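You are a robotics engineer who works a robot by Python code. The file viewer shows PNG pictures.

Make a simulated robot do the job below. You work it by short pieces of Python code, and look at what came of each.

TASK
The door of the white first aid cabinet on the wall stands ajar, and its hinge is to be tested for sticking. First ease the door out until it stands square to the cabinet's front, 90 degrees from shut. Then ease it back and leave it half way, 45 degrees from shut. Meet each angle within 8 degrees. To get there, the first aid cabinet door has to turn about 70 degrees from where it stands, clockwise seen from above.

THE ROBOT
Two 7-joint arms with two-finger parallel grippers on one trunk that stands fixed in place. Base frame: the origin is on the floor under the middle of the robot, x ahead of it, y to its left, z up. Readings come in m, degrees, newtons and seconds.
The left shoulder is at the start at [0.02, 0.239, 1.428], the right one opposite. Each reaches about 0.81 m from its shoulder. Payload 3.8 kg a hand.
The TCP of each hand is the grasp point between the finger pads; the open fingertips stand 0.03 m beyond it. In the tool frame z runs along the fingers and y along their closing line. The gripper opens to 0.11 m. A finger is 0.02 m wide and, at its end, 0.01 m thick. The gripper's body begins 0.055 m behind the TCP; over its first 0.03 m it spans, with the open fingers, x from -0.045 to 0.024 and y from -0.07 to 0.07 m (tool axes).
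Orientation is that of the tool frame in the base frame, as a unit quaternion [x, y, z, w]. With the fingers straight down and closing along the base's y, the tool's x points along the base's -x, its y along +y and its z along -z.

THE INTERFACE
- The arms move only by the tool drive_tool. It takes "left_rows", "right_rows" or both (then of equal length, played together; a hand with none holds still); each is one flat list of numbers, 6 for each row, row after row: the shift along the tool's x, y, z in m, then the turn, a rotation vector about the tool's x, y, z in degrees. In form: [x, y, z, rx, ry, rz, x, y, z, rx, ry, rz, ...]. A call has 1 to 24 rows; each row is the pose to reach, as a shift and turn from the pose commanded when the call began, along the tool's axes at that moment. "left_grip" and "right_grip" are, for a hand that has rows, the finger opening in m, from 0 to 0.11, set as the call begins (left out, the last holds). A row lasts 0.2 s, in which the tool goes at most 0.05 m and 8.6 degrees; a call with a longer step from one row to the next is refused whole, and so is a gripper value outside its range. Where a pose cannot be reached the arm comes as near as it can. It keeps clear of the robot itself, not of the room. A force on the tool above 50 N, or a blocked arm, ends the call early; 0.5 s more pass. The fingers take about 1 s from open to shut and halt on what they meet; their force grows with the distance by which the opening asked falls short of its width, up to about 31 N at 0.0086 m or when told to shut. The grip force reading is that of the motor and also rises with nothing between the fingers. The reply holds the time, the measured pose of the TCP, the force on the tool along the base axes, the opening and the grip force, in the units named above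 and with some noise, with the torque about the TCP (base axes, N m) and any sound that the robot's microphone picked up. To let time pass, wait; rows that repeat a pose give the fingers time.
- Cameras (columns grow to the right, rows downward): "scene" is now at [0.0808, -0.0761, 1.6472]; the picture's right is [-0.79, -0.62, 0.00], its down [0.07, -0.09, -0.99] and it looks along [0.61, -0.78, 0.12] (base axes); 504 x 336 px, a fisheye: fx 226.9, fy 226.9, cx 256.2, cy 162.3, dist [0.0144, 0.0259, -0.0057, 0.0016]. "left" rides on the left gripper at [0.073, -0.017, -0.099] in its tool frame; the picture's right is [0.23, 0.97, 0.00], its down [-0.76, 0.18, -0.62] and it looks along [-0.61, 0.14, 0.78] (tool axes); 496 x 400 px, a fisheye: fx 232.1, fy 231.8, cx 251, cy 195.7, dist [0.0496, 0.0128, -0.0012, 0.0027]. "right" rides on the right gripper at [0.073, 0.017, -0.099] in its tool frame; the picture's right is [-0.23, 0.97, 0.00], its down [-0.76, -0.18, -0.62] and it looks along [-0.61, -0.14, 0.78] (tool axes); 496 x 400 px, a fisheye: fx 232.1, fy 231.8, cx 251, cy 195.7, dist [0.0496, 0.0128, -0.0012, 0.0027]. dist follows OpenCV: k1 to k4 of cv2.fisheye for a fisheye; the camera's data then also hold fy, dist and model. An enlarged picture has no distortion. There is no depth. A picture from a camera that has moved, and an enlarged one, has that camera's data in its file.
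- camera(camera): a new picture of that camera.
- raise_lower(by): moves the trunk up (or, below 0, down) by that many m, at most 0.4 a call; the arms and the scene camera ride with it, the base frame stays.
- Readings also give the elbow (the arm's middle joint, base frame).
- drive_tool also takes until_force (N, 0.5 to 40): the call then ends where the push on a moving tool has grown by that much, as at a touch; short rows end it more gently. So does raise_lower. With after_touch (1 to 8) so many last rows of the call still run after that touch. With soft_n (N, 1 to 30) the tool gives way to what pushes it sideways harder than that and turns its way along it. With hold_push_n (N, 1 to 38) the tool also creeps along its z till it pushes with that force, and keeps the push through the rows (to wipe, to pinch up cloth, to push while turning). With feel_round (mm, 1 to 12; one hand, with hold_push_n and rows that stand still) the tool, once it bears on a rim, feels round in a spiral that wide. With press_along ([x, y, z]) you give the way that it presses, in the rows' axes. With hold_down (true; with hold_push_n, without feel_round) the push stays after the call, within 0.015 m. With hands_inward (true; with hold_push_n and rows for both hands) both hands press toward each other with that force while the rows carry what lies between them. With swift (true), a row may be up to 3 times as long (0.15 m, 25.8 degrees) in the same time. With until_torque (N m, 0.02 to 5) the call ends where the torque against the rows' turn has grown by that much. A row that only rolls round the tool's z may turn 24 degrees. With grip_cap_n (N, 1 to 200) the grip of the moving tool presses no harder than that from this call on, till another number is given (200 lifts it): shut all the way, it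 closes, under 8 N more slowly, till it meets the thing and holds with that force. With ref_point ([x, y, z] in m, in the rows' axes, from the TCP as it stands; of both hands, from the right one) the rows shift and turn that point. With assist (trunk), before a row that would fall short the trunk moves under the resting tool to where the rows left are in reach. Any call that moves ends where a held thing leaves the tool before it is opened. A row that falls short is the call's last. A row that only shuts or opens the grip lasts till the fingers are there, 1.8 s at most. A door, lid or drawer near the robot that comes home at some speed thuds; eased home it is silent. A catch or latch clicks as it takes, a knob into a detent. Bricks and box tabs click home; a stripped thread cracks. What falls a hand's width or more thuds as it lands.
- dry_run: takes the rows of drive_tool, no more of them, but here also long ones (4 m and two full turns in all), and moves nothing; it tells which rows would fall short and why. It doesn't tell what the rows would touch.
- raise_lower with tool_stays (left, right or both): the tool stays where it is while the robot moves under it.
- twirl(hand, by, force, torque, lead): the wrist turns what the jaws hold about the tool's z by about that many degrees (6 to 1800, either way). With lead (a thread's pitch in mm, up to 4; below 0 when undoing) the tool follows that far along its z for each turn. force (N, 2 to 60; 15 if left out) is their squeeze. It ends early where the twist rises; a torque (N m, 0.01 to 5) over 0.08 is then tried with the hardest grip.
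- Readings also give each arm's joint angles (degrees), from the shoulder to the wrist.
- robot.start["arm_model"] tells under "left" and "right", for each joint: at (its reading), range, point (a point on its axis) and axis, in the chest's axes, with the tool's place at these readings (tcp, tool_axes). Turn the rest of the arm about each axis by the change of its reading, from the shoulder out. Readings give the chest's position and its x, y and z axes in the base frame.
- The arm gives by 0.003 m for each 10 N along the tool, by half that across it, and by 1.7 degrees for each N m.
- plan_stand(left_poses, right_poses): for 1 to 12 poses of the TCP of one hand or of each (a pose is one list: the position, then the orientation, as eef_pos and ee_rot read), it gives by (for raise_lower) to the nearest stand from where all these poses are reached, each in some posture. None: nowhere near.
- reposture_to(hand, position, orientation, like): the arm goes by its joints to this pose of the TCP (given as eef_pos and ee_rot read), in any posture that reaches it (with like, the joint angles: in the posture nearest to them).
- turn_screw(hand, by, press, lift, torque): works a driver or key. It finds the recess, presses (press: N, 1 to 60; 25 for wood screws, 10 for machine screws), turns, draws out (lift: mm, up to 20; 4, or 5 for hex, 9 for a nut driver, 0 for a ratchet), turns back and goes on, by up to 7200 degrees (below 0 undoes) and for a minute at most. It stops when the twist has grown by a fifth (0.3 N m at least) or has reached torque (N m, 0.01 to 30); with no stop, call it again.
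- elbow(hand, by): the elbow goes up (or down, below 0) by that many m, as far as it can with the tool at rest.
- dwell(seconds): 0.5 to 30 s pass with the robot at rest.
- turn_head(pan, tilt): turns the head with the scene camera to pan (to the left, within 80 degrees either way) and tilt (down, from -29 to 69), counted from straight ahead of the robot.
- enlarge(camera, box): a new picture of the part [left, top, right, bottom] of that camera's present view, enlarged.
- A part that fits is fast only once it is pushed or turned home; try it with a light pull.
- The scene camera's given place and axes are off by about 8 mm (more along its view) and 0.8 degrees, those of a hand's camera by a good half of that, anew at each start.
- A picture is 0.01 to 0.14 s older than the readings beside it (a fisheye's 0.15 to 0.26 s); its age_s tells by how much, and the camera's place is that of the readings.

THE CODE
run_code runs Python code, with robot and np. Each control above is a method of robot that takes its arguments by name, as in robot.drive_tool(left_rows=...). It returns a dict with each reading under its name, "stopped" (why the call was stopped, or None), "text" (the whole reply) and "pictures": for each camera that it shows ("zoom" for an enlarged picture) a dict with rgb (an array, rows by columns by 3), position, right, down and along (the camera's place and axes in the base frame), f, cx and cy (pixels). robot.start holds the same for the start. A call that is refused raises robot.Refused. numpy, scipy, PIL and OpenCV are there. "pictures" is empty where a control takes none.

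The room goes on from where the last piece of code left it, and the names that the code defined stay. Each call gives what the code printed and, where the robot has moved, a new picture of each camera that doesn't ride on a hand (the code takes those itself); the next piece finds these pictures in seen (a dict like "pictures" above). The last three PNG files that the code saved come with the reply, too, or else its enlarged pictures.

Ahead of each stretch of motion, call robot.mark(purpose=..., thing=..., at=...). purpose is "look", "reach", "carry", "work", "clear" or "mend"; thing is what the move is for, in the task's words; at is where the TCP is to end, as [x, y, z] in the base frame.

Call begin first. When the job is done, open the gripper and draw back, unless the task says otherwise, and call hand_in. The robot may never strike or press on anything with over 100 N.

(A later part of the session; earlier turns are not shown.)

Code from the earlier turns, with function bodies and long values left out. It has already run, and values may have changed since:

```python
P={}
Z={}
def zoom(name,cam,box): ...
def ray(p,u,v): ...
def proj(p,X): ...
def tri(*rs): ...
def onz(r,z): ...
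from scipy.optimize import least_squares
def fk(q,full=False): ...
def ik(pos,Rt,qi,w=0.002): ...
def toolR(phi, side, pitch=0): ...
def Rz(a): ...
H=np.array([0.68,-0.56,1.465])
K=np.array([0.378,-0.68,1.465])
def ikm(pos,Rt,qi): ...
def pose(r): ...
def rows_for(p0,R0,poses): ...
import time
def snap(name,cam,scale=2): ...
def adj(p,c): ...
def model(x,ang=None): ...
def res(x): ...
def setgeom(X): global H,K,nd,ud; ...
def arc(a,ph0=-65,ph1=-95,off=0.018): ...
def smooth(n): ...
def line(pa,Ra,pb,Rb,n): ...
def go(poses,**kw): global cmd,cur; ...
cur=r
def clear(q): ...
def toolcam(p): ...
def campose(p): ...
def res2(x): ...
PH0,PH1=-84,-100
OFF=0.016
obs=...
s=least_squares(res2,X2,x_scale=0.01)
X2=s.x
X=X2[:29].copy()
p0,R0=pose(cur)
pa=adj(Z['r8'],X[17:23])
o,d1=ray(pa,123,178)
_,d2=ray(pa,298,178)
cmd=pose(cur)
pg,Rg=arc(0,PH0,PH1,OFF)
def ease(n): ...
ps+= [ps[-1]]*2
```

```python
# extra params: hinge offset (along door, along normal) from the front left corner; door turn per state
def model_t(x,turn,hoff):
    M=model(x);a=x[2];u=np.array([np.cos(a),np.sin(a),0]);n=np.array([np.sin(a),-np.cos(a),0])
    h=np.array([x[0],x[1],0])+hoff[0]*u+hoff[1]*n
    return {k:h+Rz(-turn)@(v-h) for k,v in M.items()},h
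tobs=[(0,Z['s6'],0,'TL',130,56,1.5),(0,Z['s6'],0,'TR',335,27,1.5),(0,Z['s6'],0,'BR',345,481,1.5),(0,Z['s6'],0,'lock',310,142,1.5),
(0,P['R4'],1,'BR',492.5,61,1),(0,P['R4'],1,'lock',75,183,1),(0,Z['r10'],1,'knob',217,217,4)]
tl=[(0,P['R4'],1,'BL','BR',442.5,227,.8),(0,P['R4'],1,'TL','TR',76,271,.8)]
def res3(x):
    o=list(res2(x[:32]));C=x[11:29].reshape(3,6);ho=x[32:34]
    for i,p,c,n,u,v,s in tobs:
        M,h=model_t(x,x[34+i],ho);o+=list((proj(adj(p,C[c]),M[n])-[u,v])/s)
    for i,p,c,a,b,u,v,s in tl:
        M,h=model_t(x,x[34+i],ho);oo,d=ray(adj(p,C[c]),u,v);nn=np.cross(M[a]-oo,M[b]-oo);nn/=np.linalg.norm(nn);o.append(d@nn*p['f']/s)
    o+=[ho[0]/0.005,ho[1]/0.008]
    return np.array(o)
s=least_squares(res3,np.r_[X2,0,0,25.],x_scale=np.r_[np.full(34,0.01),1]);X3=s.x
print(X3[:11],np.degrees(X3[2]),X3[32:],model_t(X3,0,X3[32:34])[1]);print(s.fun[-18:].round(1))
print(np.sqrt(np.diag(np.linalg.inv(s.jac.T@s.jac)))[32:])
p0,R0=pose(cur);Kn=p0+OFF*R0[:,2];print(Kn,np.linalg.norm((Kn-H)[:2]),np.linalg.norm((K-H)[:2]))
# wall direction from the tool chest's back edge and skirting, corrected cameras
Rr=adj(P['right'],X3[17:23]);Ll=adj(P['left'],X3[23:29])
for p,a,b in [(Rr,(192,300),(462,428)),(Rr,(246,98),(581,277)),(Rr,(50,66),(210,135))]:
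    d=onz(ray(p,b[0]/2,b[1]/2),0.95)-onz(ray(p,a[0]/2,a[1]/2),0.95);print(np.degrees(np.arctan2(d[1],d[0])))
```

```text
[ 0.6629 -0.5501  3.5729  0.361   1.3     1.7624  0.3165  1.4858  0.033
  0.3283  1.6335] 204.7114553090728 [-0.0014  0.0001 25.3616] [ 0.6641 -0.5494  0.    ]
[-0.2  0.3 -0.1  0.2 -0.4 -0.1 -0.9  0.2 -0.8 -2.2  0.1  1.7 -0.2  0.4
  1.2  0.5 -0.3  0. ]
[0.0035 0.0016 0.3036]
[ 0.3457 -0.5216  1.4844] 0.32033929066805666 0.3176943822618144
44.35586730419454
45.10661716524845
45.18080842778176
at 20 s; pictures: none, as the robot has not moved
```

```python
Hold=H.copy()
H=np.array([0.664,-0.5492,K[2]])
K=np.array([0.3645,-0.6589,K[2]])
print(arc(25.4,PH0,PH1,OFF)[0],cmd[0])
ps=[arc(a,PH0,PH1,OFF) for a in 25.4+(69.8-25.4)*ease(20)]
ps+=[ps[-1]]*4
t=robot.dry_run(right_rows=rows_for(*cmd,ps))['text'];print(t)
assert 'every row' in t
robot.mark(purpose='work',thing='first aid cabinet door, out to 90 degrees',at=ps[-1][0].tolist())
go(ps)
time.sleep(0.4)
snap('R5','right');zoom('r11','right',[180,110,340,270]);zoom('s7','scene',[130,100,350,335]);
```

```text
[ 0.3463 -0.5038  1.4857] [ 0.3482 -0.5063  1.4857]
every row is in reach
stopped None
t: 24.7
right_eef_pos: [0.4609, -0.2904, 1.4839]
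right_ee_rot: [-0.062, -0.704, 0.705, 0.061]
right_wrist_force: [2.2, -5.5, -0.8]
right_mean force: [3.06, -4.49, -0.12]
right_torque: [-0.02, -0.02, -0.11]
right_gripper_width: 0.0334
right_grip_force: 19.0
right_joint angles: [54.8, -12.1, -10.5, 85.5, -110.0, -107.1, -54.6]
right_elbow: [0.2916, -0.1665, 1.2716]
right joints allow a turn about the tool's z of: [230.0, -80.0]
chest position: [0.0016, -0.0004, 1.4287]
pos err [ 0.0005 -0.0002 -0.0018]
r11 (496, 496, 3) {'position': array([ 0.4065, -0.1819,  1.467 ]), 'right': array([ 0.2239, -0.0386, -0.9738]), 'down': array([0.8589, 0.48  , 0.1784]), 'along': array([ 0.4605, -0.8764,  0.1406]), 'f': 664.1, 'cx': 218.1, 'cy': 266.8, 'age_s': 0.254}
s7 (504, 504, 3) {'position': array([ 0.082 , -0.0776,  1.6471]), 'right': array([-0.7865, -0.6176,  0.    ]), 'down': array([ 0.0734, -0.0935, -0.9929]), 'along': array([ 0.6132, -0.7809,  0.1189]), 'f': 368.8, 'cx': 294.2, 'cy': 115.0, 'age_s': 0.252}
at 25 s; pictures: scene, R5.png, r11.png, s7.png
```

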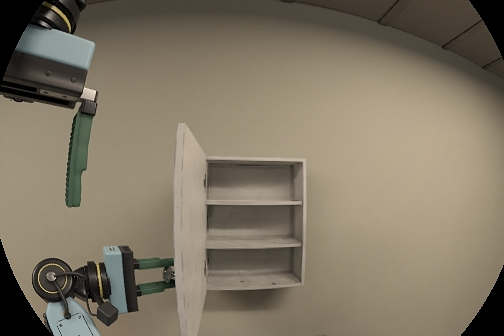

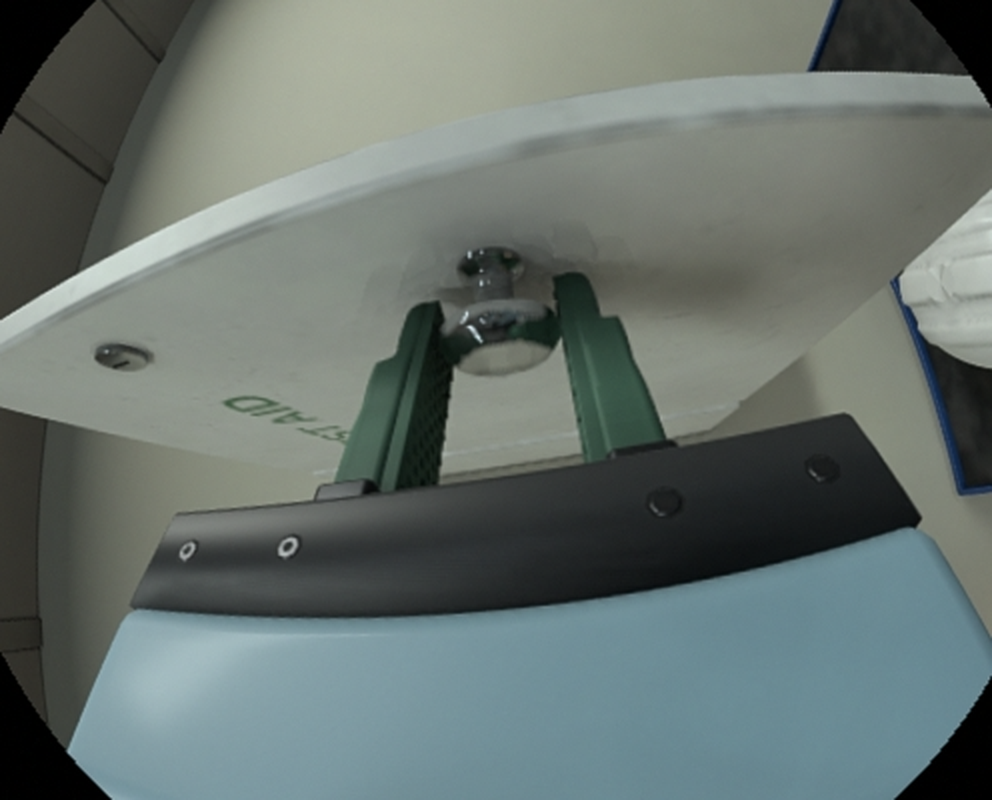

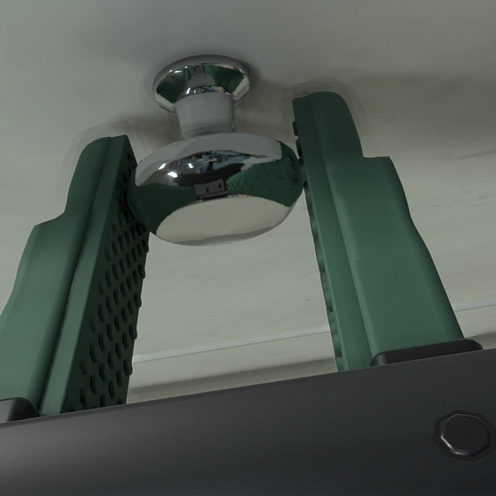

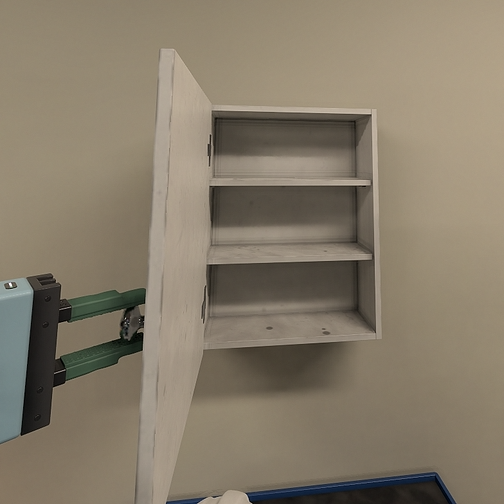

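```python
tobs+=[(1,Z['s7'],0,'TR',160,49,1.5),(1,P['R5'],1,'lock',62,179,1.2)]
tl+=[(1,Z['s7'],0,'TR','BR',136,500,1.5),(1,P['R5'],1,'TL','TR',0,203.5,1),(1,P['R5'],1,'TL','TR',150,235.5,1),(1,P['R5'],1,'BL','BR',447,140,1),(1,P['R5'],1,'BL','BR',375,197,1)]
s=least_squares(res3,np.r_[X3,70.],x_scale=np.r_[np.full(34,0.01),1,1]);X4=s.x
print(np.degrees(X4[2]),X4[32:],s.fun[-16:].round(1))
ps7=adj(Z['s7'],X4[11:17])
a=onz(ray(ps7,204,349),X4[4]);b=onz(ray(ps7,382,338),X4[4]);front=np.degrees(np.arctan2(*(b-a)[[1,0]]))%360
print('front',a,b,front,np.linalg.norm(a-b))
door=np.degrees(X4[2])-X4[35]
print('door heading',door,'open vs front',front-door,'vs wall',224.9-door)
```

```text
204.72703286292565 [-0.001   0.0013 25.5261 70.5548] [ 1.1 -0.3  0.1  1.2  0.  -0.7  2.5  1.4  0.3  0.8 -0.1  1.   1.9 -0.3
 -0.2  0.2]
front [ 0.6622 -0.5714  1.3009] [ 0.418  -0.8177  1.3009] 225.25338436654755 0.34683500743016593
door heading 134.17227040205046 open vs front 91.08111396449709 vs wall 90.72772959794955
at 25 s; pictures: none, as the robot has not moved
```

```python
ps=[arc(a,PH0,PH1,OFF) for a in 69.8+(24.7-69.8)*ease(21)]
ps+=[ps[-1]]*2
t=robot.dry_run(right_rows=rows_for(*cmd,ps))['text'];print(t)
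assert 'every row' in t
robot.mark(purpose='work',thing='first aid cabinet door, back to 45 degrees',at=ps[-1][0].tolist())
go(ps)
time.sleep(0.4)
snap('R6','right');zoom('r12','right',[180,110,340,270]);zoom('s8','scene',[170,130,350,330]);
```

```text
every row is in reach
stopped None
t: 29.5
right_eef_pos: [0.3444, -0.5072, 1.4836]
right_ee_rot: [0.001, -0.707, 0.707, -0.003]
right_wrist_force: [-1.6, 0.6, 4.1]
right_mean force: [-0.45, 0.14, 2.94]
right_torque: [0.06, 0.02, 0.09]
right_gripper_width: 0.0334
right_grip_force: 19.0
right_joint angles: [40.2, 6.3, 12.1, 125.3, -77.4, -83.8, -76.8]
right_elbow: [0.248, -0.2784, 1.2024]
right joints allow a turn about the tool's z of: [250.0, -100.0]
chest position: [-0.0005, 0.0004, 1.429]
pos err [-0.0016  0.0005 -0.0021]
r12 (496, 496, 3) {'position': array([ 0.2719, -0.411 ,  1.4681]), 'right': array([ 0.2287,  0.0011, -0.9736]), 'down': array([0.7564, 0.6294, 0.1784]), 'along': array([ 0.6129, -0.7771,  0.143 ]), 'f': 664.1, 'cx': 218.1, 'cy': 266.8, 'age_s': 0.253}
s8 (504, 504, 3) {'position': array([ 0.0803, -0.0757,  1.6474]), 'right': array([-0.7865, -0.6176, -0.0001]), 'down': array([ 0.0745, -0.0948, -0.9927]), 'along': array([ 0.6131, -0.7808,  0.1205]), 'f': 456.1, 'cx': 240.8, 'cy': 68.9, 'age_s': 0.251}
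at 29 s; pictures: scene, R6.png, r12.png, s8.png
```

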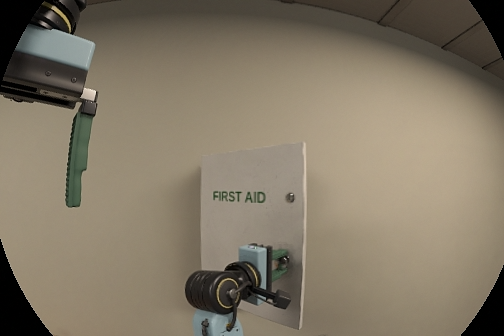

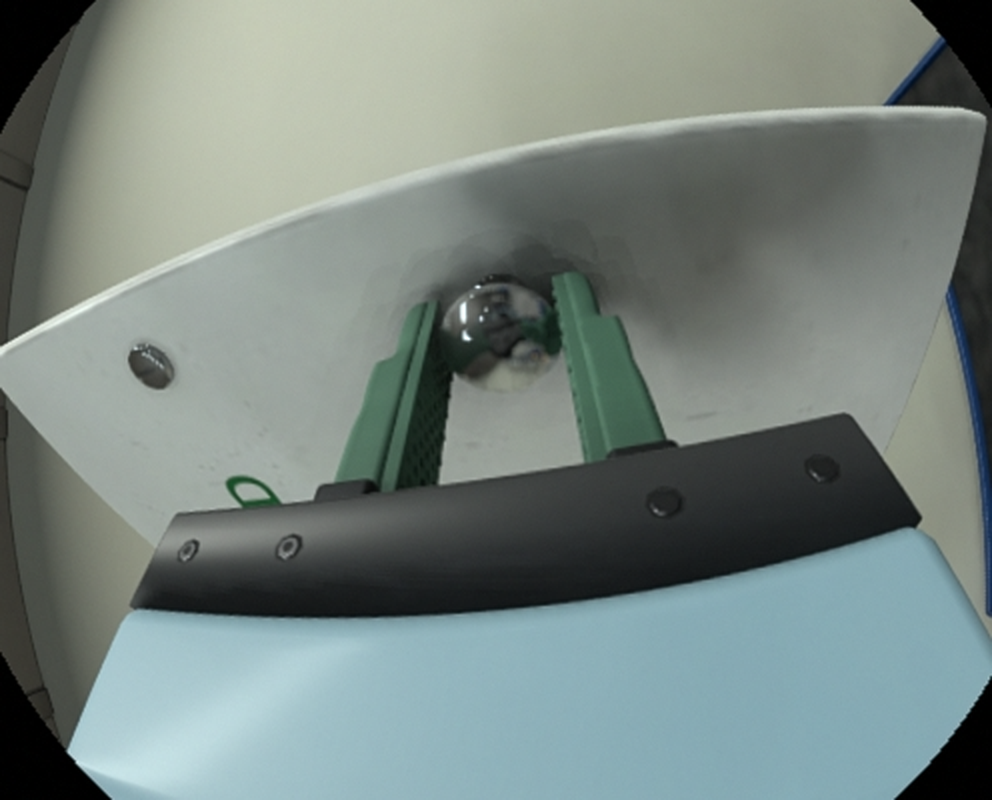

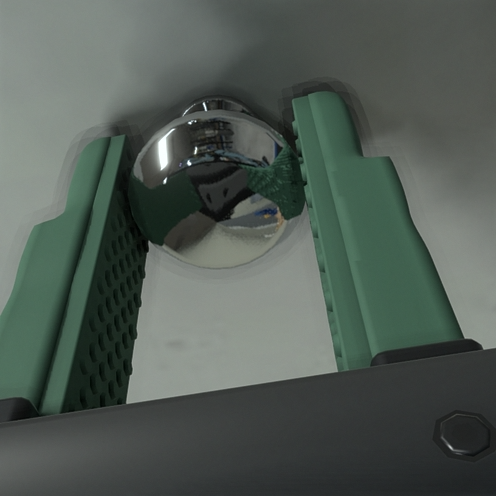

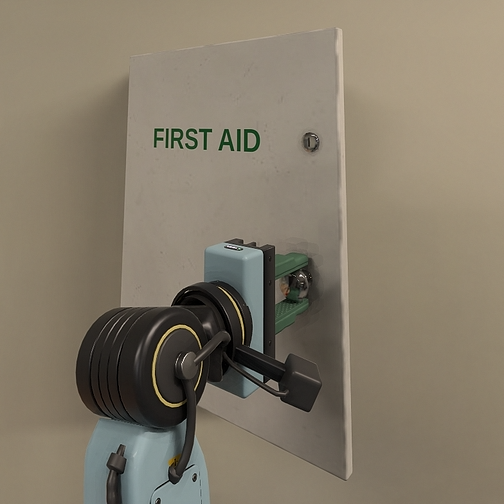

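```python
pb=cmd[0]-0.13*cmd[1][:,2]
ps=[cmd]*3+line(*cmd,pb,cmd[1],8)
t=robot.dry_run(right_rows=rows_for(*cmd,ps))['text'];print(t)
assert 'every row' in t
robot.mark(purpose='clear',thing='knob of the first aid cabinet door',at=pb.tolist())
go(ps,right_grip=0.09)
time.sleep(0.5)
zoom('s9','scene',[170,130,350,330])
time.sleep(2.0)
snap('R7','right');zoom('s10','scene',[170,130,350,330]);
```

```text
every row is in reach
stopped None
t: 32.5
right_eef_pos: [0.3447, -0.3769, 1.4833]
right_ee_rot: [-0.002, 0.708, -0.707, 0.003]
right_wrist_force: [0.6, -0.1, 0.6]
right_torque: [-0.02, 0.03, 0.01]
right_gripper_width: 0.0904
right_grip_force: 0.1
right_joint angles: [39.8, -5.4, -7.2, 126.6, -98.2, -92.5, -76.9]
right_elbow: [0.2492, -0.2046, 1.2025]
right joints allow a turn about the tool's z of: [250.0, -90.0]
chest position: [-0.0001, 0.0, 1.4289]
pos err [-0.0005  0.0008 -0.0024]
s9 (504, 504, 3) {'position': array([ 0.0808, -0.0762,  1.6472]), 'right': array([-0.7865, -0.6176,  0.    ]), 'down': array([ 0.0742, -0.0944, -0.9928]), 'along': array([ 0.6131, -0.7808,  0.12  ]), 'f': 456.1, 'cx': 240.8, 'cy': 68.9, 'age_s': 0.256}
s10 (504, 504, 3) {'position': array([ 0.0808, -0.0762,  1.6472]), 'right': array([-0.7865, -0.6176,  0.    ]), 'down': array([ 0.0742, -0.0944, -0.9928]), 'along': array([ 0.6131, -0.7808,  0.12  ]), 'f': 456.1, 'cx': 240.8, 'cy': 68.9, 'age_s': 0.256}
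at 33 s; pictures: scene, s9.png, R7.png, s10.png
```

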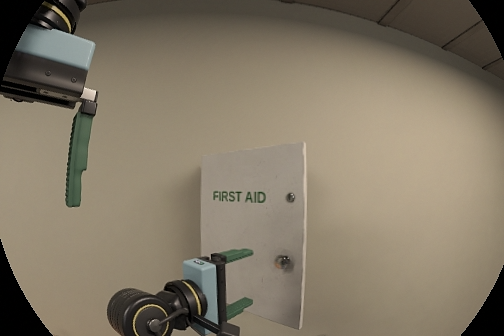

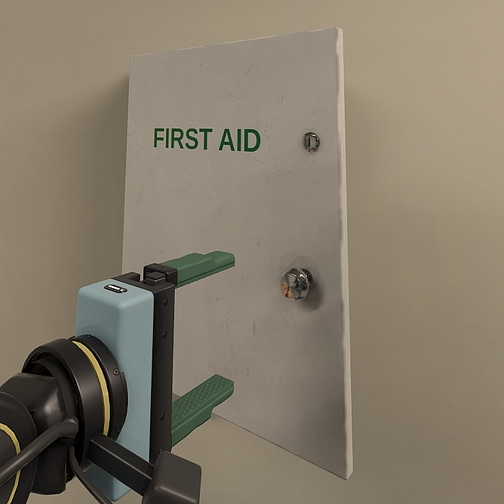

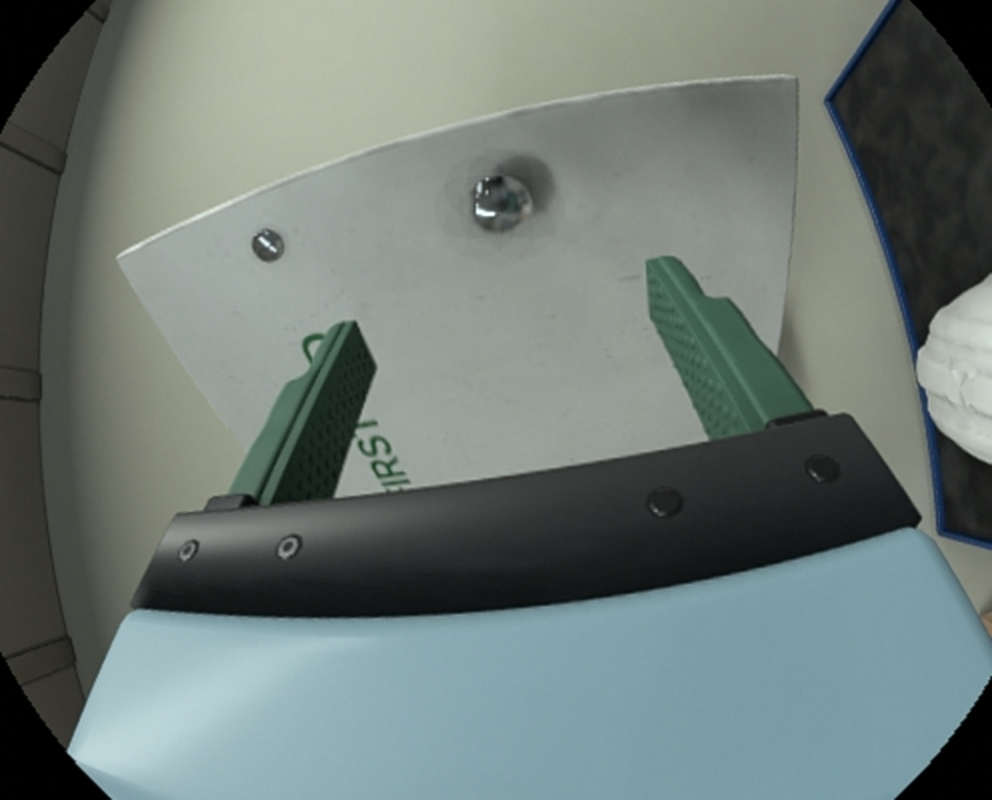

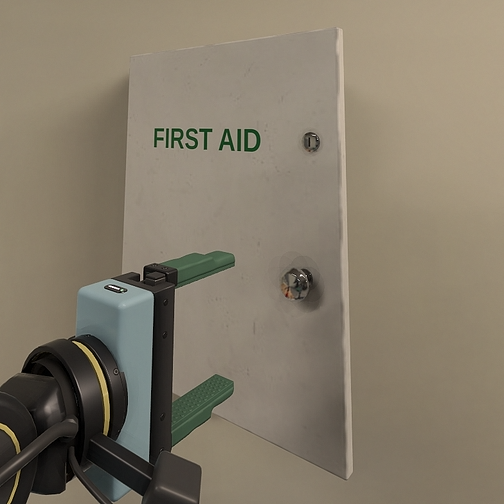

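```python
tobs+=[(2,Z['s10'],0,'TR',336,27,1.5),(2,Z['s10'],0,'BR',347,480,1.5),(2,Z['s10'],0,'lock',311,142,1.5),(2,P['R7'],1,'TR',58.5,130,1),(2,P['R7'],1,'BR',399,39,1),(2,P['R7'],1,'lock',134,122.5,1)]
s=least_squares(res3,np.r_[X4,25.],x_scale=np.r_[np.full(34,0.01),1,1,1]);X5=s.x
print('start',front-np.degrees(X5[2]),'stops',front-(np.degrees(X5[2])-X5[34:]),'max resid',abs(s.fun).max())
```

```text
start 20.554295232750974 stops [46.086  91.1169 45.6301] max resid 2.7044411452316695
at 33 s; pictures: none, as the robot has not moved
```

Request:
hand_in()

```text
Handed in.
```

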